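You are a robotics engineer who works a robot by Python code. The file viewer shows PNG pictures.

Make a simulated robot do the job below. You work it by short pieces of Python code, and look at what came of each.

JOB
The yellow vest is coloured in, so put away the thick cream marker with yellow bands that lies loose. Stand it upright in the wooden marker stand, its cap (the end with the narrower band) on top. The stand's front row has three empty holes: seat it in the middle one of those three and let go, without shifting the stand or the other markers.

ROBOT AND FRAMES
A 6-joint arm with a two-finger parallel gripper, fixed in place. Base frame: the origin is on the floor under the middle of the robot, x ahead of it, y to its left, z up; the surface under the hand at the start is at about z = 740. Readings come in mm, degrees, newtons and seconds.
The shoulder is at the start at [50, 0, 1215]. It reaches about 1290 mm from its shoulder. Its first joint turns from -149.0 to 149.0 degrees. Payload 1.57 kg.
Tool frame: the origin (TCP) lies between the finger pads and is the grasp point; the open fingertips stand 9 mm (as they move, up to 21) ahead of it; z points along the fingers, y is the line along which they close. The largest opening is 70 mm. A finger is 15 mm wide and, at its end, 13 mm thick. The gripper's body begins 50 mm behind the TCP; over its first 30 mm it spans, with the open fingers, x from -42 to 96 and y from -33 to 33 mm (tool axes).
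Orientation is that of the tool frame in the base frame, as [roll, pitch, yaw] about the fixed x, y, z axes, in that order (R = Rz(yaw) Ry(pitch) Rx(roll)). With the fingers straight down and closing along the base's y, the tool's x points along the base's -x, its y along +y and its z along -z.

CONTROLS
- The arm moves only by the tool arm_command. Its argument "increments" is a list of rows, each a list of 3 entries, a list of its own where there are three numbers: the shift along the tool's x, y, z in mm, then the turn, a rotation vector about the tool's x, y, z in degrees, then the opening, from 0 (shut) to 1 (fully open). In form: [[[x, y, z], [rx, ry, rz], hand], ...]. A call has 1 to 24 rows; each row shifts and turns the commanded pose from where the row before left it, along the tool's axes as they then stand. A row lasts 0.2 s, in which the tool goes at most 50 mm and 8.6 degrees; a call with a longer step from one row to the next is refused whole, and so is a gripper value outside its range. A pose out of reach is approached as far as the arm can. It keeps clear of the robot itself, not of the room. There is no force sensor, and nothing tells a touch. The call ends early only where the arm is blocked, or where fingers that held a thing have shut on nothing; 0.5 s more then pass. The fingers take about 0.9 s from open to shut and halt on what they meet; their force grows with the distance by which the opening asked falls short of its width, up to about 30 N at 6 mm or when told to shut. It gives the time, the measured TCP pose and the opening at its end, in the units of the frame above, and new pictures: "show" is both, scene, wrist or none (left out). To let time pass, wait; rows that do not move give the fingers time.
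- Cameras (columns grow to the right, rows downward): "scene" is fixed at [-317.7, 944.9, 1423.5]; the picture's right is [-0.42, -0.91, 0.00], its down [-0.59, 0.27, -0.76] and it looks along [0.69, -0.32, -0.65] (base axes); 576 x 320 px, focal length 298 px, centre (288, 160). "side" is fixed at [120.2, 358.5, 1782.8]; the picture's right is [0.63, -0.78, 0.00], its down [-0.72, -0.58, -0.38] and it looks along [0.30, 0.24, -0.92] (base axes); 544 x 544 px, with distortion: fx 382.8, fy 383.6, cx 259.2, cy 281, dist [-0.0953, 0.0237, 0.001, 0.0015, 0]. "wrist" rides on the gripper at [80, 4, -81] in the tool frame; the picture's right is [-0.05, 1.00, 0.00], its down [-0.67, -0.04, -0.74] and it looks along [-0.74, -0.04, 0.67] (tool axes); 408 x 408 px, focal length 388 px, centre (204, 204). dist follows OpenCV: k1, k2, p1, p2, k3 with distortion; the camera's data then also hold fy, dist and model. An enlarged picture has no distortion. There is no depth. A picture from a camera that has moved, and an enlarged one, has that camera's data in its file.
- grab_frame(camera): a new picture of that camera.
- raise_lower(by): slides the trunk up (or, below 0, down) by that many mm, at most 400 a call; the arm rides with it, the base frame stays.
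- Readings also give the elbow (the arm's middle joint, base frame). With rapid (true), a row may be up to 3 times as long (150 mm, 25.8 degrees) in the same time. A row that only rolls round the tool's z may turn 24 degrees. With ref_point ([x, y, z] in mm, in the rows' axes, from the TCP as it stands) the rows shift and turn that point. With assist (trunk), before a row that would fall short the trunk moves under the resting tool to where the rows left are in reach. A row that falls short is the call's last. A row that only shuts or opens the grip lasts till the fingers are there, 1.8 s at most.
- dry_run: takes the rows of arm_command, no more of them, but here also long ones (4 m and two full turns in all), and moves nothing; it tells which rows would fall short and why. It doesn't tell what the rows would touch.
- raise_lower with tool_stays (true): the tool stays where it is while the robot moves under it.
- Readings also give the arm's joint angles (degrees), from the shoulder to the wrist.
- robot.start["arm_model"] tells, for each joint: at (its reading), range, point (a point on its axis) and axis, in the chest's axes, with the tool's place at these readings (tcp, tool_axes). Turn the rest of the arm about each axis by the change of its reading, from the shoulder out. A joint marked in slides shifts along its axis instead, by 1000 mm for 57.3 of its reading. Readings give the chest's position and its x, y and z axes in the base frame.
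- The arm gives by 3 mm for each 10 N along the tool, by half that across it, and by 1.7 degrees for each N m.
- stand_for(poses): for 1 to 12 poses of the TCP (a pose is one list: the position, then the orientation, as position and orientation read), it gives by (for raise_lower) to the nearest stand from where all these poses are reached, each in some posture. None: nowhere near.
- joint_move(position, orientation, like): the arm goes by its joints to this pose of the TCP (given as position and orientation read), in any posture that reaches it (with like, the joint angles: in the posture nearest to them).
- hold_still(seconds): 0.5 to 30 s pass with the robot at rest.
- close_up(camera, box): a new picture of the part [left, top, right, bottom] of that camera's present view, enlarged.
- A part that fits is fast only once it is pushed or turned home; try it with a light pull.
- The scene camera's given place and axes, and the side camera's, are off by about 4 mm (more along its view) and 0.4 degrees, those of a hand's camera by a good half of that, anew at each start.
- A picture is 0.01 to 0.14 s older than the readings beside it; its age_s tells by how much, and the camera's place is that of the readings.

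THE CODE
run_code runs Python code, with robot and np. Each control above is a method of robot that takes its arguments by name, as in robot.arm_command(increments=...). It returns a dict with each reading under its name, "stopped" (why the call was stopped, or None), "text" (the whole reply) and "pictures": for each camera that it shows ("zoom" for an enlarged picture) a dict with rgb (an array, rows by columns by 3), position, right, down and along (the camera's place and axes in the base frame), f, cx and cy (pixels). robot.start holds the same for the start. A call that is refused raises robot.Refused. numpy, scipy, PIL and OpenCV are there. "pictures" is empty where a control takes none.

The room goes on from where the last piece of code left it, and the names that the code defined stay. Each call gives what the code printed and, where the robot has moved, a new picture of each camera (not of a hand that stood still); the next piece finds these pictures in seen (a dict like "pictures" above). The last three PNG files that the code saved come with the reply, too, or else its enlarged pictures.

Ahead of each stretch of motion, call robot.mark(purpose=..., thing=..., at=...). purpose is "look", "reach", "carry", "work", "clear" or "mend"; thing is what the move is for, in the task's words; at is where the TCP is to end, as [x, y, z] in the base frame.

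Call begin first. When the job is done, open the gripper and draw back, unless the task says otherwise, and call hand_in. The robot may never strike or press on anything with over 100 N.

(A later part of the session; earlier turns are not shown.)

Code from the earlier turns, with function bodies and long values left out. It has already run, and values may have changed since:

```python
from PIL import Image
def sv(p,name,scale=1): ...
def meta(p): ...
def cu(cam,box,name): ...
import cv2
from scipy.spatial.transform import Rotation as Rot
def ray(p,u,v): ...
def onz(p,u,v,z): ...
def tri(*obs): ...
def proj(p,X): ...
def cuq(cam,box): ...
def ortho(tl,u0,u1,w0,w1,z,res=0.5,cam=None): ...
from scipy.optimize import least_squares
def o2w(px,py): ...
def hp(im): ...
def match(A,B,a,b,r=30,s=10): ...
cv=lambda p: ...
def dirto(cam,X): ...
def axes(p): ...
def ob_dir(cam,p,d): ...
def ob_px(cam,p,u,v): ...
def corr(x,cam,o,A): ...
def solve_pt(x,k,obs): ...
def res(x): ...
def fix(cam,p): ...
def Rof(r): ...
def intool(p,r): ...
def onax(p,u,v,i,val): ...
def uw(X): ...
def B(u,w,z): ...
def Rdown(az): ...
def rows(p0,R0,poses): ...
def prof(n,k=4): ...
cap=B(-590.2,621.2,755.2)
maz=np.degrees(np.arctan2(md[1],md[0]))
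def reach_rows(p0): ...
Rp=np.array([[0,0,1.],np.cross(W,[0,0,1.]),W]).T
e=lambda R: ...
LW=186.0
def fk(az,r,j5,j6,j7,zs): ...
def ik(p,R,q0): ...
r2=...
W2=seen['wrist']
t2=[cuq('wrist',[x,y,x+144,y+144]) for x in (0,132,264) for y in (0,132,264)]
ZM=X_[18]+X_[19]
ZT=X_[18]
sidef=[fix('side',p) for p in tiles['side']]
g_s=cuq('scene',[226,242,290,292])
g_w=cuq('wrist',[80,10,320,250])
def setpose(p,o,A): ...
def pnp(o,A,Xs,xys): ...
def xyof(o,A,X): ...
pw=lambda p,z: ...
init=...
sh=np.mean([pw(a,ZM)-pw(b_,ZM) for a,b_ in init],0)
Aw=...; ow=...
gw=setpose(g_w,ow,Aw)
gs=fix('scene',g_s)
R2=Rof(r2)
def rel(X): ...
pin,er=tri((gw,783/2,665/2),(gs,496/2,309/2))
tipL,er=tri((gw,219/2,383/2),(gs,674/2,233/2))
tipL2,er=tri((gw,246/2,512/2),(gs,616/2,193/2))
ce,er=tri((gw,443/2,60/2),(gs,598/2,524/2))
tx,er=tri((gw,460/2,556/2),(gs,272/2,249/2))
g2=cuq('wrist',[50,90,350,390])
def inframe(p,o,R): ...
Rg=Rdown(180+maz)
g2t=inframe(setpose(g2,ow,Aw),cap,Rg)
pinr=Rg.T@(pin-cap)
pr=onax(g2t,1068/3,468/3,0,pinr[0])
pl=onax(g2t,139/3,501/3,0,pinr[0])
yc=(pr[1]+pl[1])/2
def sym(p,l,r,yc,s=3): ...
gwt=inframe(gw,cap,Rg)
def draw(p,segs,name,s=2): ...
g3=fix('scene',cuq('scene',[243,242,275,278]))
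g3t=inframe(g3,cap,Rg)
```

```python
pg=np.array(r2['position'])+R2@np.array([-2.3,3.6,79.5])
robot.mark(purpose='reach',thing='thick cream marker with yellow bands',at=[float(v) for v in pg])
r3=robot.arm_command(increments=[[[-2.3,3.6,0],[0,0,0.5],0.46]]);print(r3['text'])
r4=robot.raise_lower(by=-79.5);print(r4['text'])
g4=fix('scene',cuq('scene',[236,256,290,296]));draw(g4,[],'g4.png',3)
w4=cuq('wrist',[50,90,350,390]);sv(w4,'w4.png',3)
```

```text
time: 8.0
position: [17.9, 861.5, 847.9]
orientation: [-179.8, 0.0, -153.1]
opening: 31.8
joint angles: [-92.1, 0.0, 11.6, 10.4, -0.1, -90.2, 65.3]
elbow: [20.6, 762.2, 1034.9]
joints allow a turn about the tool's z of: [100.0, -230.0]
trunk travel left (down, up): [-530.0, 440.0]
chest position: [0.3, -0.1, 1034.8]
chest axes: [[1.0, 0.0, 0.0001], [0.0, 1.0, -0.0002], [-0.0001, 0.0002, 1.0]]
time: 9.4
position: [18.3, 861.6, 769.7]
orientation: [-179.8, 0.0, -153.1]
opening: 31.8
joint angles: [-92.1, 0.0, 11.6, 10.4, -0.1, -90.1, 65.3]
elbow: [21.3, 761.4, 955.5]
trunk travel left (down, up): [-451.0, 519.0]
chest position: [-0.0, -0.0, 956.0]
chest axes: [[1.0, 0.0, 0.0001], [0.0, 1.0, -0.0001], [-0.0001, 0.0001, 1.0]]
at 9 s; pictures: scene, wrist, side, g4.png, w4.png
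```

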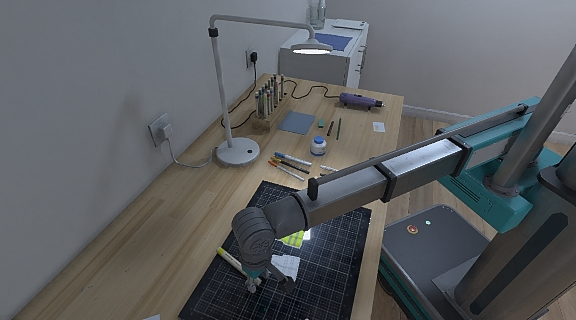

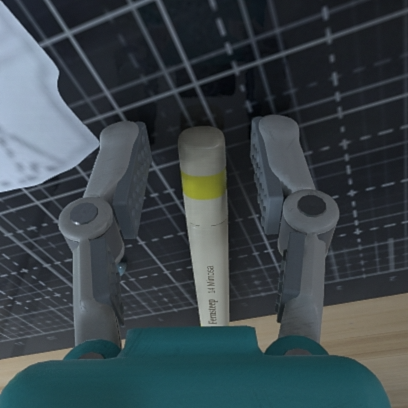

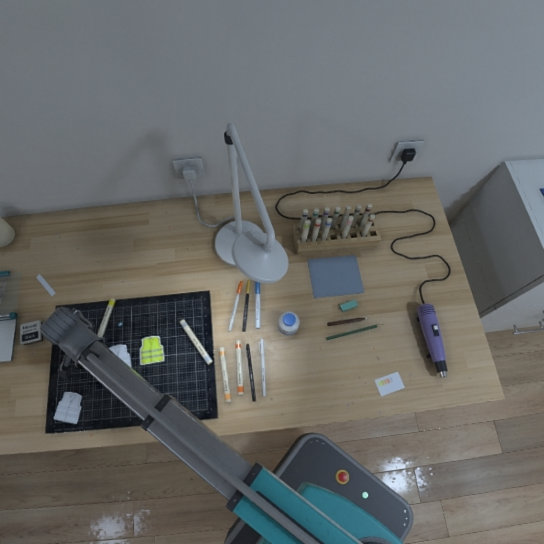

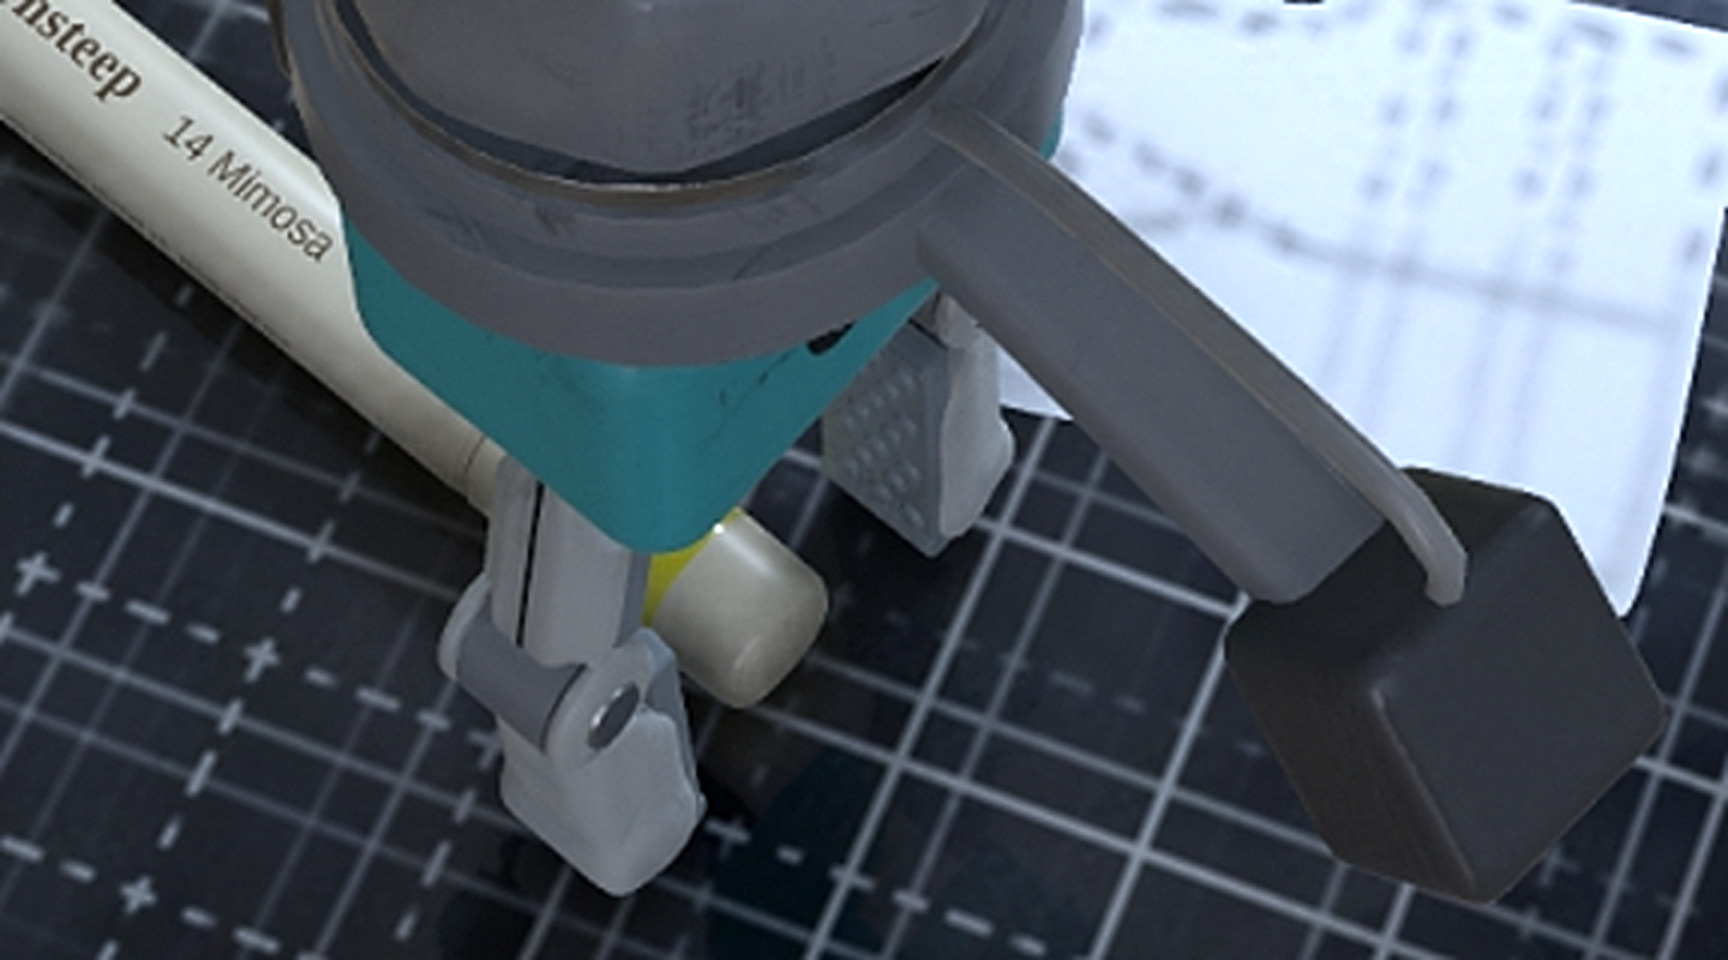

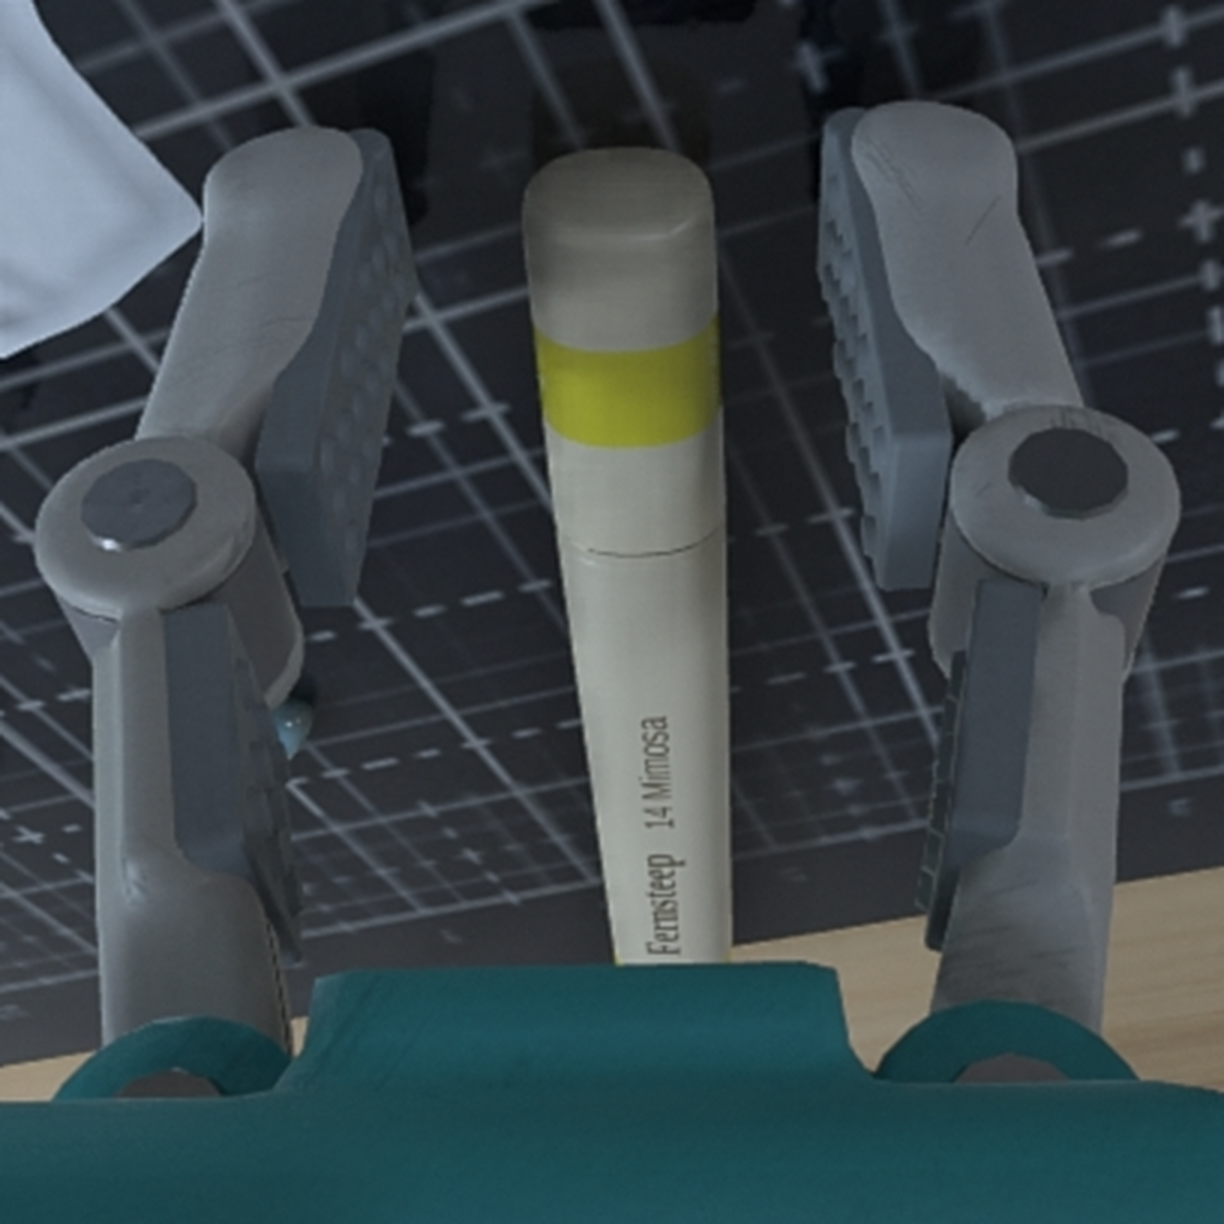

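```python
g4t=inframe(g4,cap,Rg)
tp=onax(g4t,933/3,556/3,1,0.75-16.8);print('tip',tp)
if 1.5<tp[2]<5.5:
    r5=robot.arm_command(increments=[[[0,0,0],[0,0,0],0]]);print(r5['text'])
    w5=cuq('wrist',[50,90,350,390]);sv(w5,'w5.png',3)
def carry(R0,wc0,R1,wc1,ctrl,ps,pr):
    rv=Rot.from_matrix(R1@R0.T).as_rotvec()
    t=np.linspace(0,1,400)[:,None];c1=B(*ctrl[0],wc0[2]);c2=B(*ctrl[1],wc0[2])
    C=(1-t)**3*wc0+3*t*(1-t)**2*c1+3*t*t*(1-t)*c2+t**3*wc1
    L=np.r_[0,np.cumsum(np.linalg.norm(np.diff(C,axis=0),axis=1))];out=[]
    for s,sr in zip(ps,pr):
        wc=np.array([np.interp(s*L[-1],L,C[:,j]) for j in range(3)]);R=Rot.from_rotvec(rv*sr).as_matrix()@R0
        out.append((wc+LW*R[:,2],R,0))
    return out
def dcyl(X,c,r,z0,z1):
    d=np.hypot(*(X[:2]-c[:2]))-r;h=max(z0-X[2],X[2]-z1);return np.hypot(max(d,0),max(h,0))+min(0,max(d,h))
def report(p0,R0,poses):
    q=ik(p0,R0,[92,860,0,-90,65,1030]);rs=rows(p0,R0,poses)
    for (p,R,g),r_ in zip(poses,rs):
        q=ik(p,R,q)
        S=[(p+R@[x,0,17],9) for x in np.linspace(4,-143,8)]+[(p+R@[90,4,-92],26),(p+R@[0,0,-80],45),(p+R@[0,0,-130],45),(p+R@[0,0,-186],62)]
        lamp=min(dcyl(X,B(-122,658,0),58,1126,1220)-r for X,r in S);bot=min(dcyl(X,B(-55,630,0),30,740,805)-r for X,r in S)
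        print(q[:5].round(0),'tcp',uw(p).round(0),'tail',uw(S[7][0]).round(0),'lamp %.0f bottle %.0f  step %.0f %.1f'%(lamp,bot,np.linalg.norm(r_[0]),np.linalg.norm(r_[1])))
R0=Rdown(206.9);zs=1025;wc0=np.array([18.2,861.5,zs]);wc1=B(171,848-LW,zs)
print(np.degrees(Rot.from_matrix(Rp@R0.T).magnitude()))
report(wc0+LW*R0[:,2],R0,carry(R0,wc0,Rp,wc1,[(-250,520),(171,480)],prof(24,3),prof(24,4)))
```

```text
tip [  3.23 -16.05   2.77]
time: 10.4
position: [17.7, 862.4, 769.6]
orientation: [-179.8, 0.0, -153.1]
opening: 14.1
joint angles: [-92.2, 0.0, 11.6, 10.4, -0.1, -90.2, 65.3]
elbow: [22.1, 764.6, 957.3]
joints allow a turn about the tool's z of: [100.0, -230.0]
trunk travel left (down, up): [-451.0, 519.0]
chest position: [0.1, 0.2, 955.2]
chest axes: [[1.0, 0.0, 0.0001], [0.0, 1.0, -0.0001], [-0.0001, 0.0001, 1.0]]
166.97760795524647
[ 92. 853.   1. -89.  66.] tcp [-587.  624.  839.] tail [-540.  759.  822.] lamp 355 bottle 463  step 6 1.4
[ 91. 833.   2. -87.  68.] tcp [-574.  619.  839.] tail [-521.  752.  821.] lamp 336 bottle 443  step 14 3.5
[ 90. 803.   4. -84.  70.] tcp [-552.  612.  841.] tail [-492.  742.  820.] lamp 304 bottle 413  step 22 5.5
[ 88. 769.   7. -79.  74.] tcp [-531.  608.  844.] tail [-461.  732.  819.] lamp 270 bottle 380  step 22 7.6
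[ 87. 737.  10. -74.  77.] tcp [-510.  606.  849.] tail [-431.  723.  818.] lamp 236 bottle 348  step 22 8.2
[ 85. 706.  12. -69.  80.] tcp [-487.  607.  855.] tail [-400.  716.  818.] lamp 204 bottle 317  step 24 8.2
[ 83. 676.  15. -64.  83.] tcp [-462.  609.  864.] tail [-369.  710.  819.] lamp 173 bottle 285  step 26 8.2
[ 81. 647.  18. -59.  86.] tcp [-435.  613.  874.] tail [-337.  705.  821.] lamp 144 bottle 253  step 29 8.2
[ 78. 620.  21. -54.  88.] tcp [-406.  619.  885.] tail [-305.  702.  824.] lamp 117 bottle 221  step 32 8.2
[ 75. 595.  25. -49.  89.] tcp [-374.  626.  897.] tail [-271.  700.  827.] lamp 94 bottle 189  step 35 8.2
[ 72. 572.  28. -45.  90.] tcp [-339.  634.  909.] tail [-237.  699.  830.] lamp 76 bottle 158  step 38 8.2
[ 69. 552.  33. -41.  91.] tcp [-302.  644.  923.] tail [-202.  699.  834.] lamp 64 bottle 127  step 41 8.2
[ 65. 534.  38. -37.  91.] tcp [-261.  654.  936.] tail [-166.  701.  839.] lamp 58 bottle 99  step 44 8.2
[ 61. 521.  44. -34.  90.] tcp [-218.  665.  949.] tail [-129.  705.  844.] lamp 58 bottle 76  step 46 8.2
[ 57. 511.  50. -32.  89.] tcp [-173.  676.  962.] tail [-91. 709. 849.] lamp 41 bottle 63  step 49 8.2
[ 53. 506.  57. -29.  88.] tcp [-125.  689.  975.] tail [-52. 716. 854.] lamp 25 bottle 65  step 51 8.2
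[ 48. 507.  63. -27.  86.] tcp [-75. 702. 986.] tail [-12. 725. 859.] lamp 15 bottle 83  step 53 8.2
[ 44. 513.  70. -26.  86.] tcp [-23. 717. 997.] tail [ 29. 736. 864.] lamp 29 bottle 112  step 55 8.2
[ 40. 526.  76. -24.  86.] tcp [  29.  735. 1006.] tail [ 69. 751. 869.] lamp 73 bottle 148  step 56 8.2
[ 36. 547.  81. -22.  86.] tcp [  81.  757. 1014.] tail [109. 772. 873.] lamp 124 bottle 190  step 57 8.2
[ 34. 577.  85. -19.  88.] tcp [ 126.  785. 1020.] tail [143. 800. 877.] lamp 172 bottle 220  step 54 7.6
[ 33. 611.  88. -16.  89.] tcp [ 155.  817. 1023.] tail [163. 833. 880.] lamp 191 bottle 230  step 43 5.5
[ 33. 633.  89. -13.  90.] tcp [ 167.  839. 1024.] tail [170. 856. 881.] lamp 193 bottle 233  step 25 3.5
[ 33. 642.  90. -12.  90.] tcp [ 171.  848. 1025.] tail [171. 865. 882.] lamp 194 bottle 234  step 10 1.4
at 10 s; pictures: scene, wrist, side, w5.png
```

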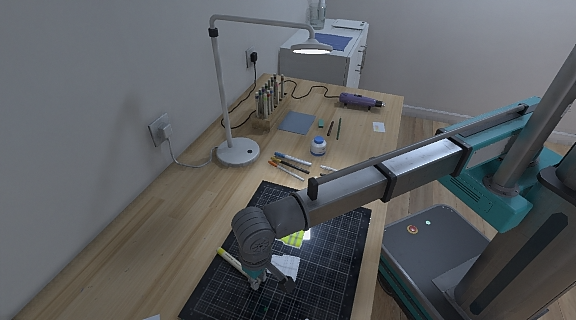

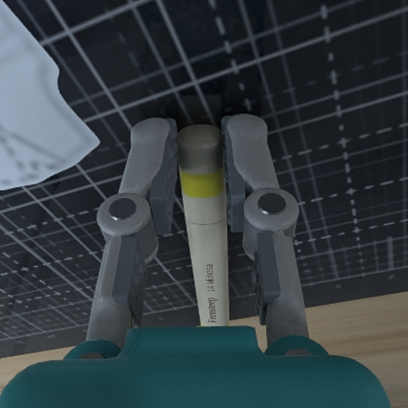

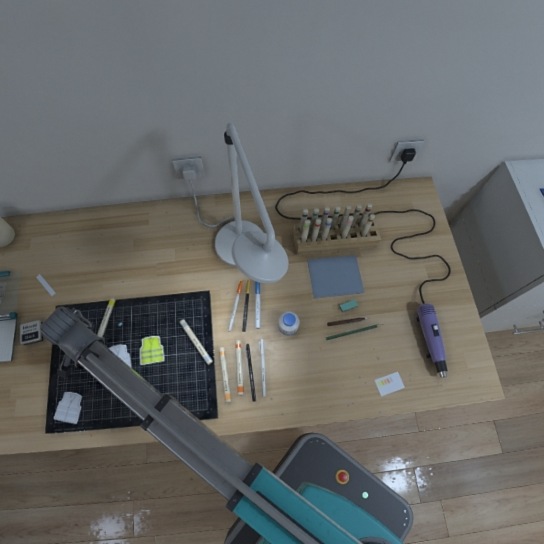

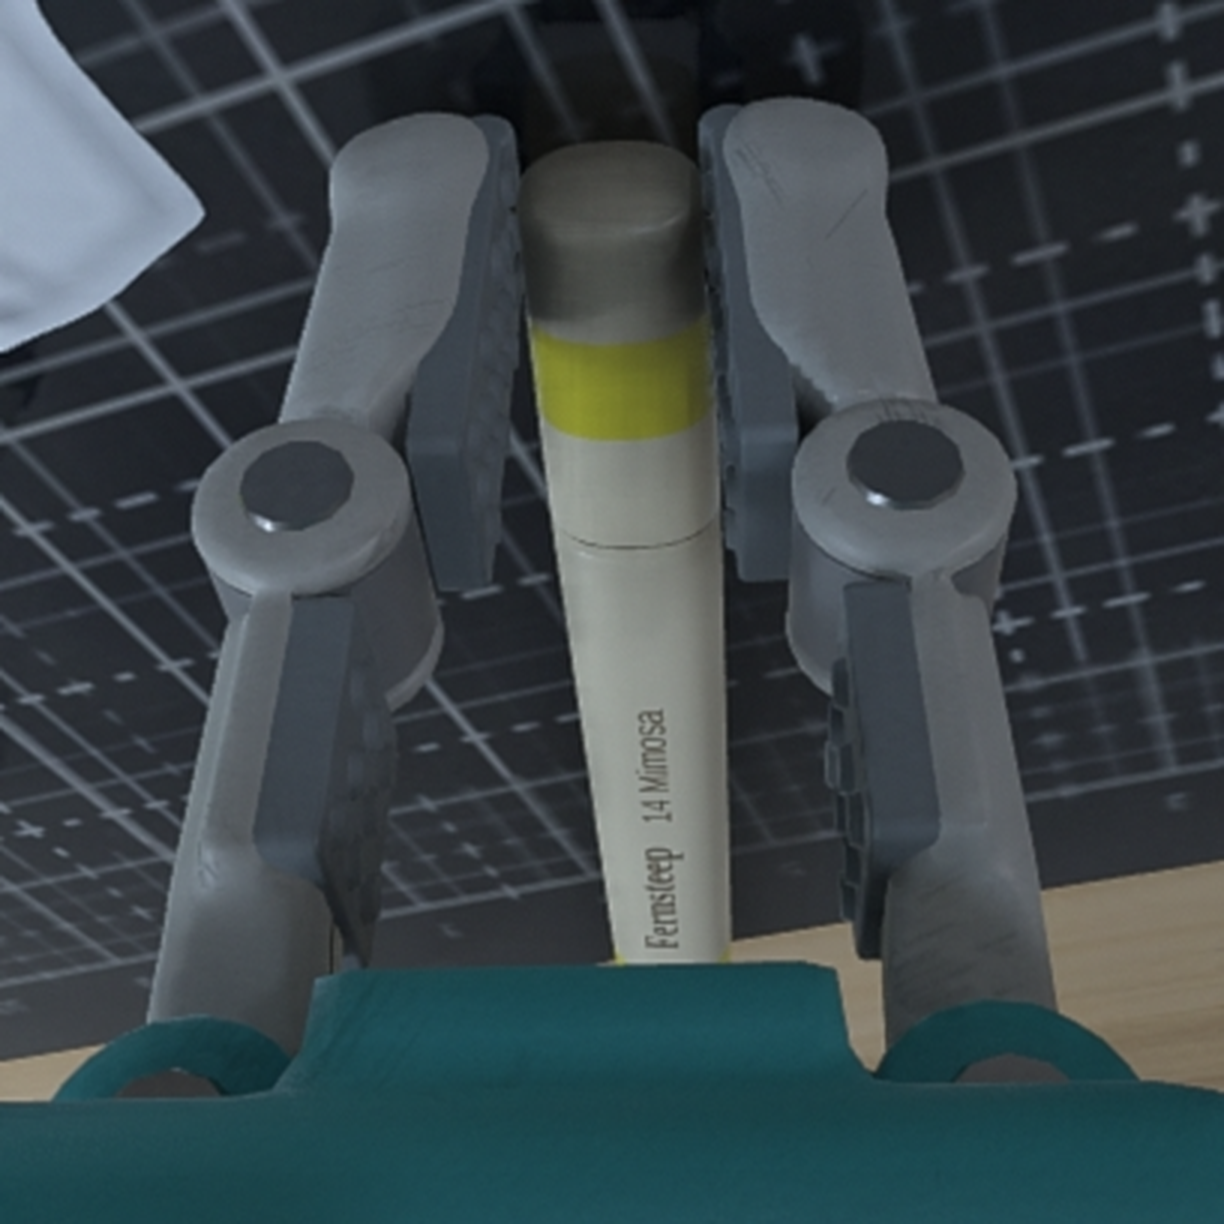

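```python
robot.mark(purpose='carry',thing='thick cream marker with yellow bands',at=[float(v) for v in B(171,848,893)])
r6=robot.raise_lower(by=45);print(r6['text'])
w6=cuq('wrist',[50,90,350,390]);sv(w6,'w6.png',3)
g6=fix('scene',cuq('scene',[200,228,290,290]));draw(g6,[],'g6.png',2)
zs=1000;wc0[2]=zs;wc1[2]=zs
def prof2(n,k0,k1,tilt=0):
    v=np.array([min(1,(i+.7)/k0,(n-i-.3)/k1)*(1-tilt*(i/(n-1)-.5)) for i in range(n)]);return np.cumsum(v)/v.sum()
report(wc0+LW*R0[:,2],R0,carry(R0,wc0,Rp,wc1,[(-250,550),(171,500)],prof2(24,3,4,.55),prof(24,4)))
```

```text
time: 11.6
position: [18.2, 860.9, 814.4]
orientation: [-179.8, 0.0, -153.1]
opening: 14.1
joint angles: [-92.1, 0.0, 11.6, 10.4, -0.1, -90.1, 65.2]
elbow: [22.4, 761.3, 1001.9]
trunk travel left (down, up): [-496.0, 474.0]
chest position: [0.6, 0.4, 1001.0]
chest axes: [[1.0, 0.0, 0.0001], [0.0, 1.0, -0.0001], [-0.0001, 0.0001, 1.0]]
[ 92. 851.   1. -89.  66.] tcp [-584.  624.  814.] tail [-537.  759.  797.] lamp 360 bottle 460  step 8 1.4
[ 91. 828.   2. -87.  67.] tcp [-565.  620.  814.] tail [-513.  752.  796.] lamp 335 bottle 435  step 20 3.5
[ 89. 792.   4. -84.  69.] tcp [-535.  614.  816.] tail [-476.  743.  795.] lamp 296 bottle 397  step 30 5.5
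[ 87. 754.   7. -79.  72.] tcp [-506.  611.  819.] tail [-436.  734.  794.] lamp 255 bottle 356  step 30 7.6
[ 85. 719.  10. -74.  75.] tcp [-477.  610.  824.] tail [-398.  727.  793.] lamp 216 bottle 318  step 29 8.2
[ 82. 686.  13. -70.  77.] tcp [-448.  612.  830.] tail [-361.  721.  793.] lamp 180 bottle 280  step 30 8.2
[ 79. 655.  17. -65.  79.] tcp [-417.  616.  839.] tail [-324.  716.  794.] lamp 148 bottle 244  step 32 8.2
[ 77. 627.  20. -60.  81.] tcp [-386.  621.  849.] tail [-288.  713.  796.] lamp 120 bottle 208  step 33 8.2
[ 73. 601.  24. -56.  82.] tcp [-353.  629.  860.] tail [-252.  711.  799.] lamp 98 bottle 174  step 35 8.2
[ 70. 579.  28. -52.  83.] tcp [-318.  638.  872.] tail [-216.  711.  802.] lamp 82 bottle 141  step 38 8.2
[ 66. 561.  33. -48.  83.] tcp [-282.  648.  884.] tail [-180.  712.  805.] lamp 74 bottle 111  step 40 8.2
[ 63. 546.  38. -45.  83.] tcp [-244.  659.  898.] tail [-145.  714.  809.] lamp 71 bottle 84  step 42 8.2
[ 59. 534.  44. -42.  83.] tcp [-204.  671.  911.] tail [-109.  718.  814.] lamp 74 bottle 65  step 44 8.2
[ 55. 527.  50. -39.  83.] tcp [-163.  683.  924.] tail [-73. 723. 819.] lamp 75 bottle 57  step 45 8.2
[ 51. 523.  55. -36.  82.] tcp [-120.  697.  937.] tail [-38. 730. 824.] lamp 61 bottle 65  step 47 8.2
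[ 47. 525.  61. -34.  82.] tcp [-75. 711. 950.] tail [ -2. 738. 829.] lamp 50 bottle 84  step 48 8.2
[ 43. 530.  67. -32.  82.] tcp [-29. 726. 961.] tail [ 34. 748. 834.] lamp 49 bottle 112  step 49 8.2
[ 40. 541.  72. -30.  83.] tcp [ 17. 743. 972.] tail [ 69. 761. 839.] lamp 74 bottle 145  step 50 8.2
[ 37. 557.  77. -27.  84.] tcp [ 62. 762. 981.] tail [103. 778. 844.] lamp 113 bottle 176  step 50 8.2
[ 34. 579.  81. -24.  86.] tcp [105. 785. 989.] tail [133. 800. 848.] lamp 155 bottle 198  step 49 8.2
[ 33. 604.  85. -20.  87.] tcp [139. 810. 995.] tail [155. 825. 852.] lamp 192 bottle 209  step 43 7.6
[ 33. 624.  88. -16.  89.] tcp [158. 830. 998.] tail [166. 846. 855.] lamp 203 bottle 214  step 28 5.5
[ 33. 637.  89. -13.  90.] tcp [168. 843. 999.] tail [170. 860. 856.] lamp 205 bottle 216  step 16 3.5
[ 33. 642.  90. -12.  90.] tcp [ 171.  848. 1000.] tail [171. 865. 857.] lamp 205 bottle 216  step 6 1.4
at 12 s; pictures: scene, wrist, side, w6.png, g6.png
```

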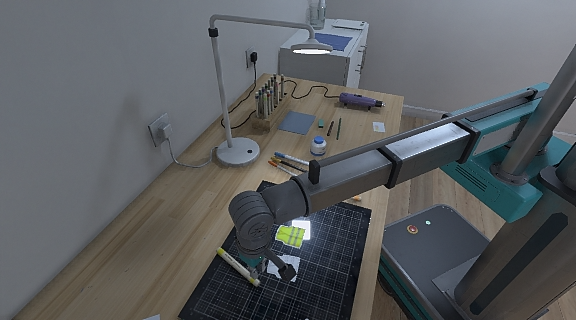

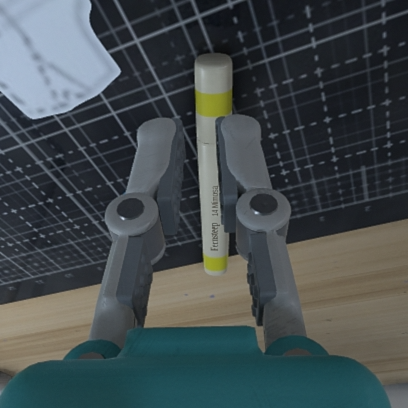

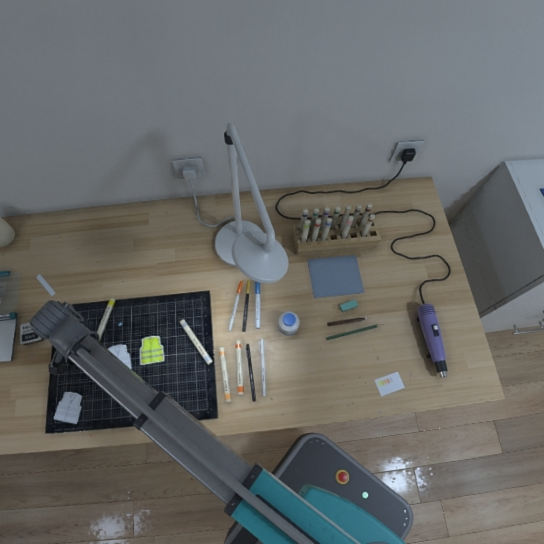

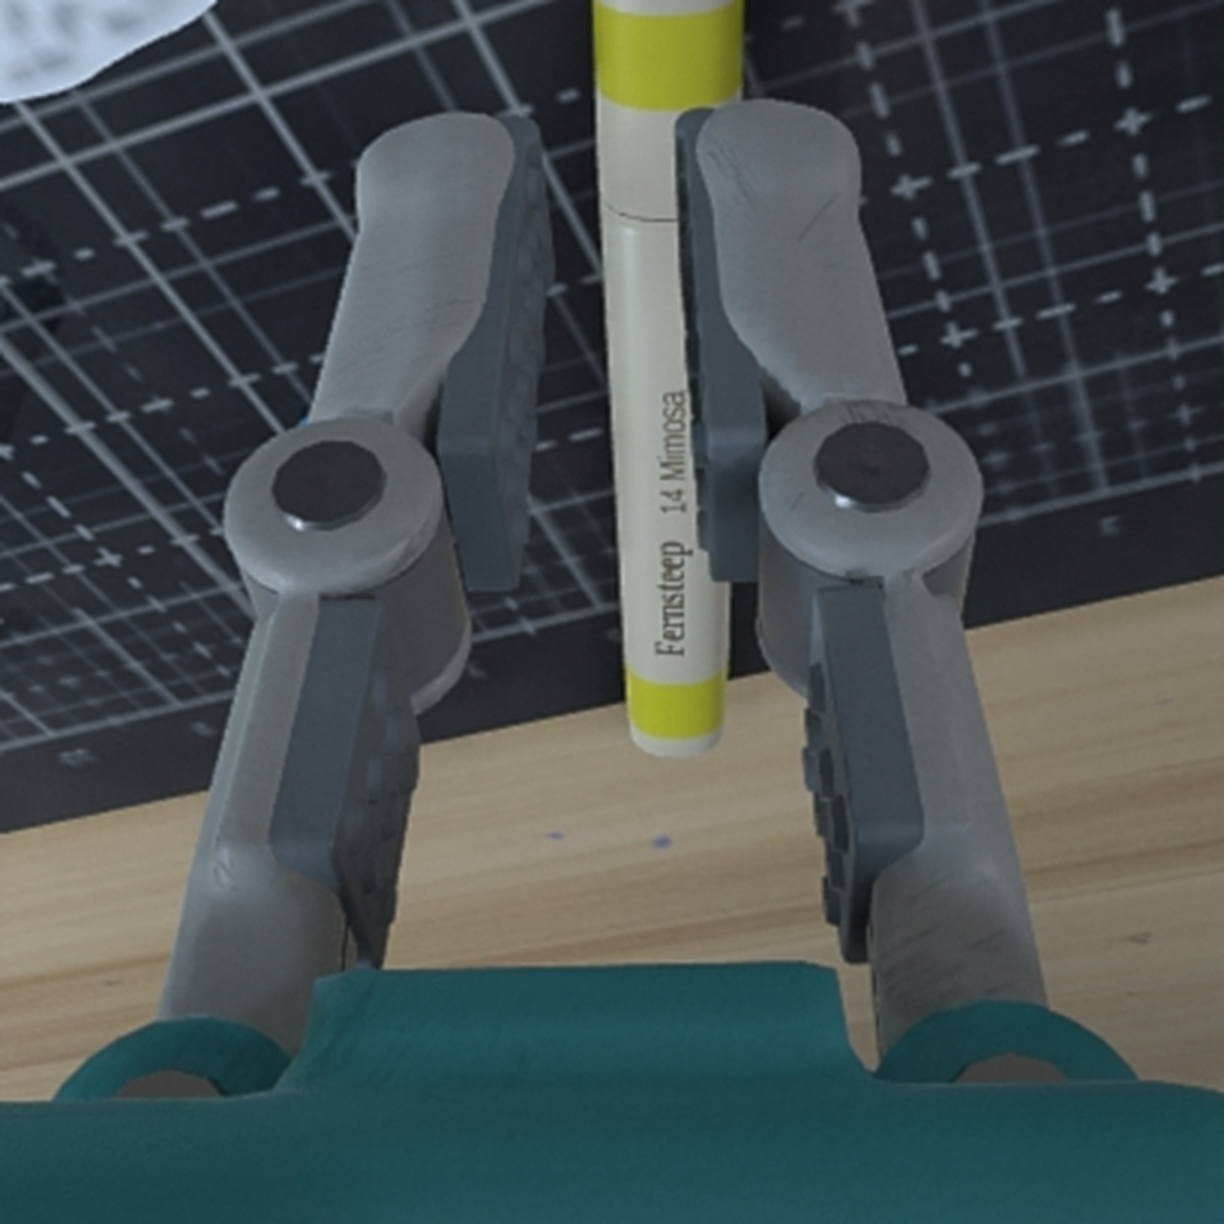

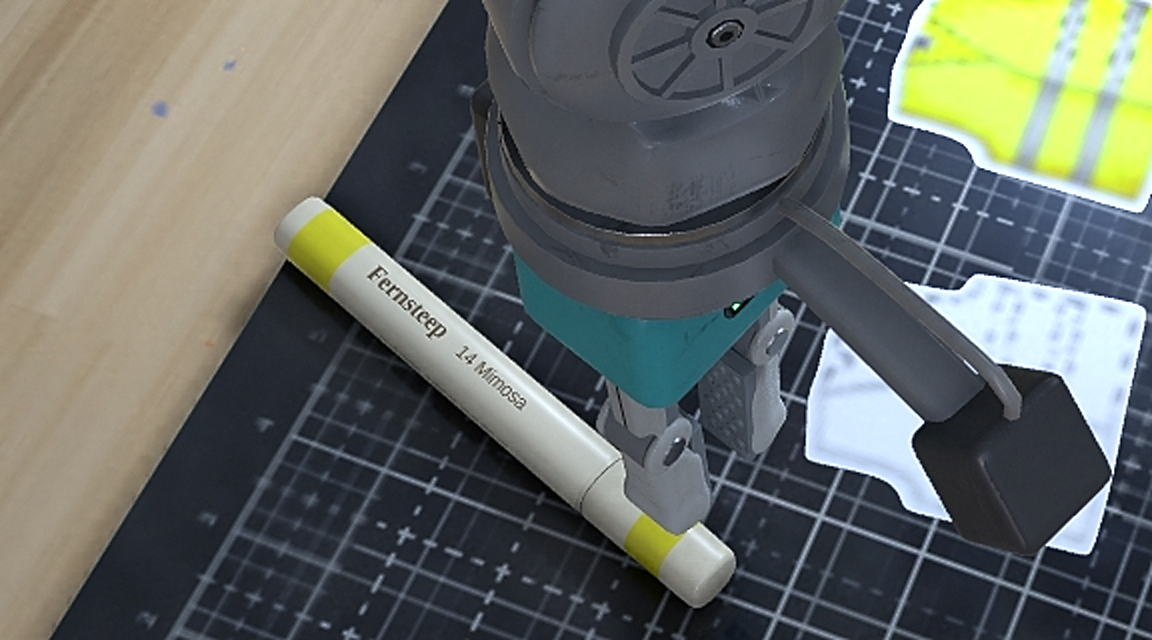

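```python
g=robot.grab_frame(camera='wrist');print(g['text'],list(g.keys()))
W7=g['pictures']['wrist']
t7=[cuq('wrist',[x,y,x+144,y+144]) for x in (0,132,264) for y in (0,132,264)]
def locate(tl0,o,A,sets,reg,res=0.4,its=3,r=20,s=7,thr=.75):
    pw=lambda p,z:B(reg[0]+p[0]*res,reg[3]-p[1]*res,z)
    for it in range(its):
        tl=[setpose(p,o,A) for p in tl0];Xs=[];xys=[]
        for z,L in sets:
            Ha=hp(ortho(sidef,*reg,z,res));Hb=hp(ortho(tl,*reg,z,res))
            for a in L:
                a=np.clip(a,r+s+1,np.array(Ha.shape[1::-1])-r-s-2)
                A_,B_,mx=match(Ha,Hb,np.array(a),np.array(a),r=r,s=s)
                if B_ is not None and mx>thr: Xs.append(pw(A_,z));xys.append(xyof(o,A,pw(B_,z)))
        o,A=pnp(o,A,np.array(Xs),np.array(xys))
    return o,A
tcp2=cap+Rg@np.array([-2.4,-2.9,-96.3])   # TCP (tips 20.5 ahead) in the map at the first stop
CT=Rg.T@(ow-tcp2);CA=Rg.T@Aw;print('cam in tool',CT)
Rn=Rg@Rot.from_euler('z',0.5,degrees=True).as_matrix();tn=tcp2+Rg@[-2.3,3.6,34.5]
sets=[(ZM,[(x,y) for x in range(160,640,40) for y in range(420,780,40)]),(ZT,[(501,216),(547,240),(146,97),(143,138),(755,95),(642,20),(110,192),(299,25)])]
o7,A7=locate(t7,tn+Rn@CT,Rn@CA,sets,(-720,-400,580,900),thr=.8)
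R7=A7@CA.T;tcp7=o7-R7@CT;print('tcp',tcp7,Rg.T@(tcp7-cap),np.degrees(Rot.from_matrix(Rg.T@R7).as_rotvec()))
w7=setpose(cuq('wrist',[95,45,335,285]),o7,A7);draw(w7,[],'w7.png',3)
im=np.hstack([ortho(q,-630,-520,590,780,755,0.2) for q in ([setpose(p,o7,A7) for p in t7],[fix('scene',cuq('scene',[200,228,290,290]))],[fix('side',cuq('side',[74,292,136,354]))])]);Image.fromarray(im).save('mk.png')
```

```text
taken ['stopped', 'text', 'taken', 'pictures']
cam in tool [ 77.34   5.94 -77.04]
pnp [ 0.63 -0.45  0.15] [ 0.08  0.11 -0.1 ] rms 0.13042295610905852 60
pnp [-0.    0.   -0.01] [-0. -0.  0.] rms 0.1360685218916235 60
pnp [-0. -0. -0.] [-0.  0.  0.] rms 0.13558670246675844 60
tcp [ 20.89 859.19 817.03] [ -4.96   0.22 -61.83] [-0.    0.08  0.35]
at 12 s; pictures: w7.png, mk.png
```

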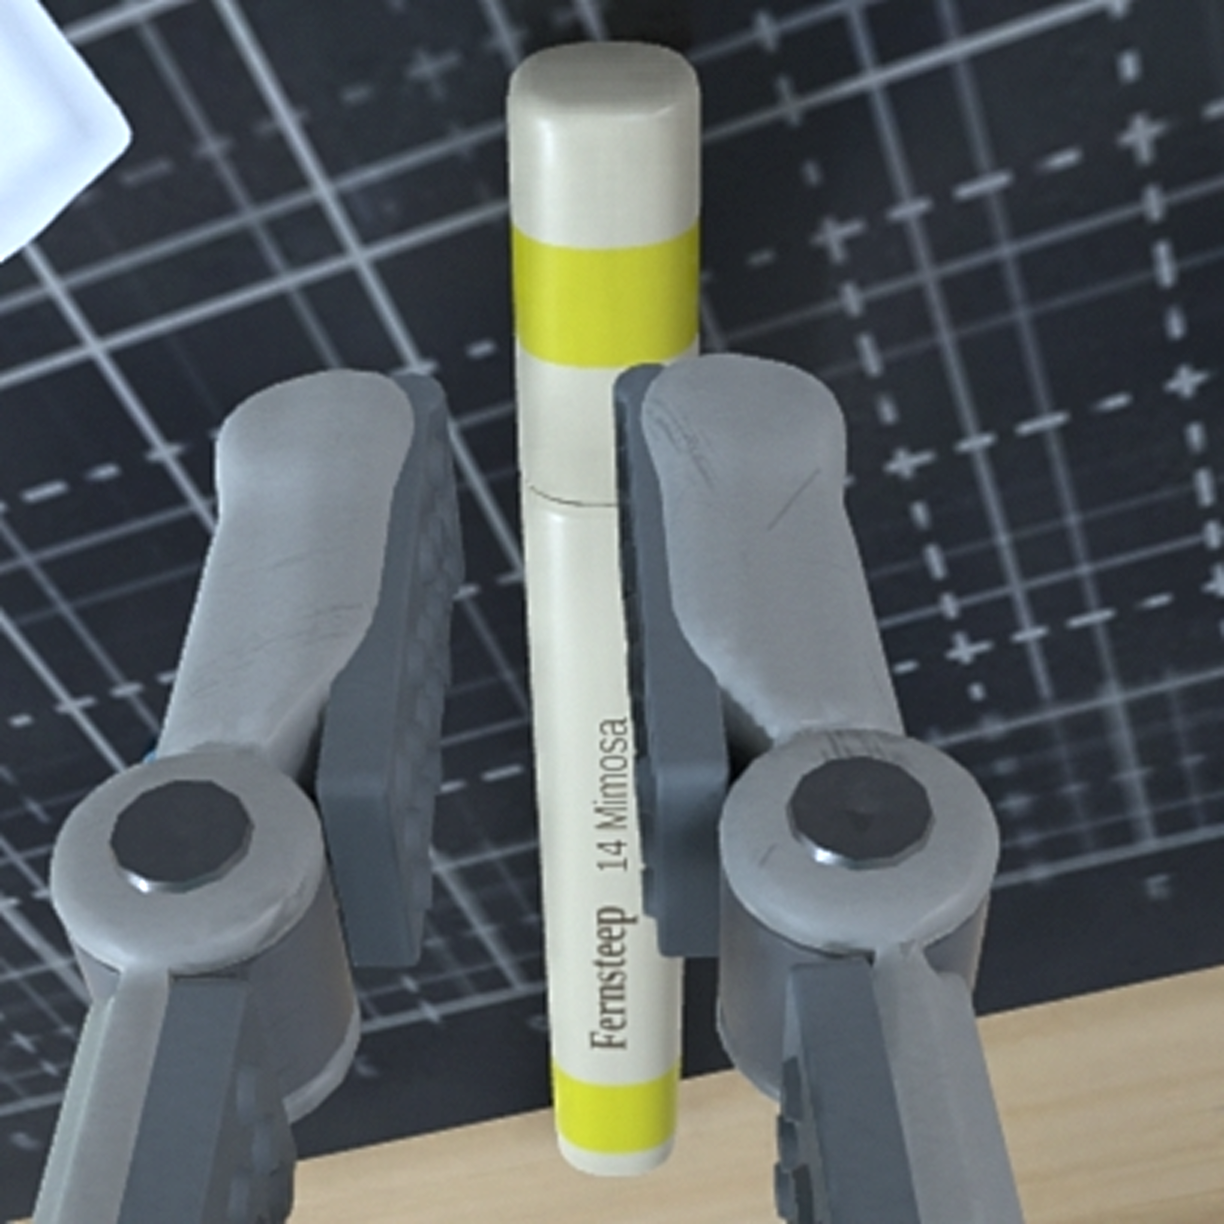

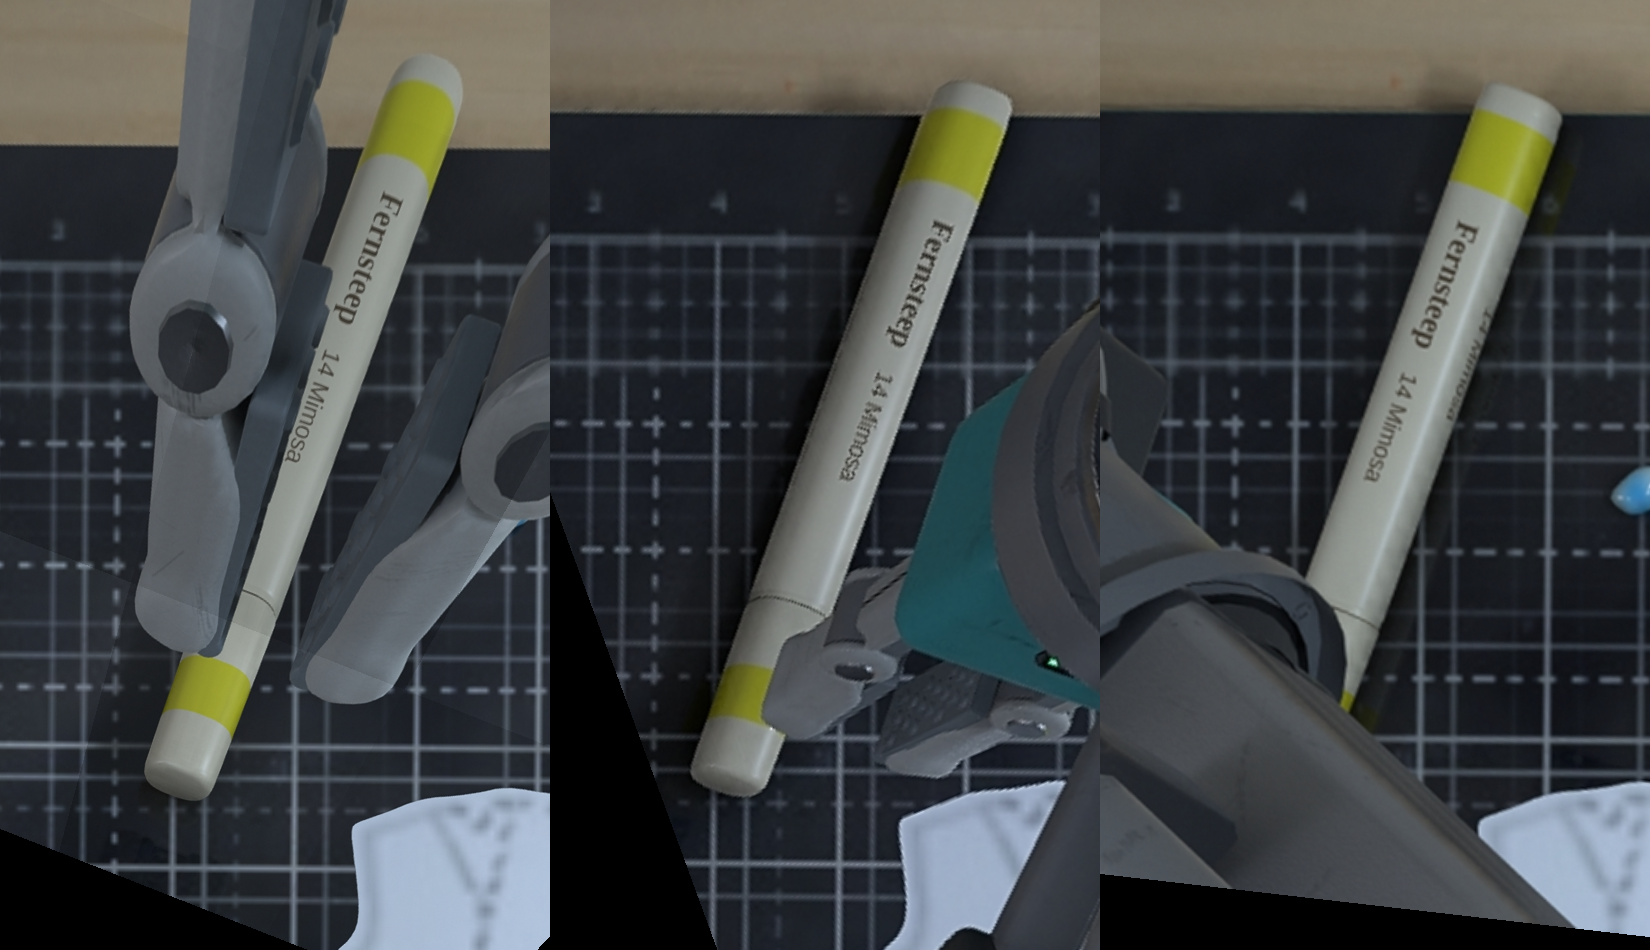

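```python
r7=robot.hold_still(seconds=0.5);print(r7['text'])
w7t=inframe(w7,tcp7,R7);zc=tcp7[2]-755.0;print(zc)
for uv in[(508,110),(702,105),(514,280),(699,280),(554,1100),(681,1100),(604,42)]: print(uv,onax(w7t,uv[0]/3,uv[1]/3,2,zc))
print('end top edge',onax(w7t,604/3,112/3,2,zc-5.3),'band',onax(w7t,604/3,247/3,2,zc-6.4),onax(w7t,604/3,366/3,2,zc-6.4),'seam',onax(w7t,604/3,504/3,2,zc-6.5))
g7=fix('scene',cuq('scene',[240,254,272,286]));draw(g7,[],'g7.png',3)
sv(cuq('wrist',[125,100,275,250]),'w8.png',2)
```

```text
time: 12.5
position: [18.2, 860.8, 814.4]
orientation: [-179.8, 0.0, -153.1]
opening: 0.0
joint angles: [-92.1, 0.0, 11.6, 10.4, -0.1, -90.1, 65.2]
elbow: [22.4, 761.3, 1001.9]
trunk travel left (down, up): [-496.0, 474.0]
chest position: [0.6, 0.4, 1001.0]
chest axes: [[1.0, 0.0, 0.0001], [0.0, 1.0, -0.0001], [-0.0001, 0.0001, 1.0]]
62.030307228489505
(508, 110) [ 1.88 -2.49 62.03]
(702, 105) [ 1.47 12.14 62.03]
(514, 280) [-12.91  -3.11  62.03]
(699, 280) [-13.73  11.87  62.03]
(554, 1100) [-131.96   -6.73   62.03]
(681, 1100) [-132.78    9.24   62.03]
(604, 42) [ 6.84  4.96 62.03]
end top edge [ 4.21  4.79 56.73] band [-6.24  4.37 55.63] [-17.1    3.95  55.63] seam [-31.17   3.4   55.53]
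at 12 s; pictures: scene, wrist, side, g7.png, w8.png
```

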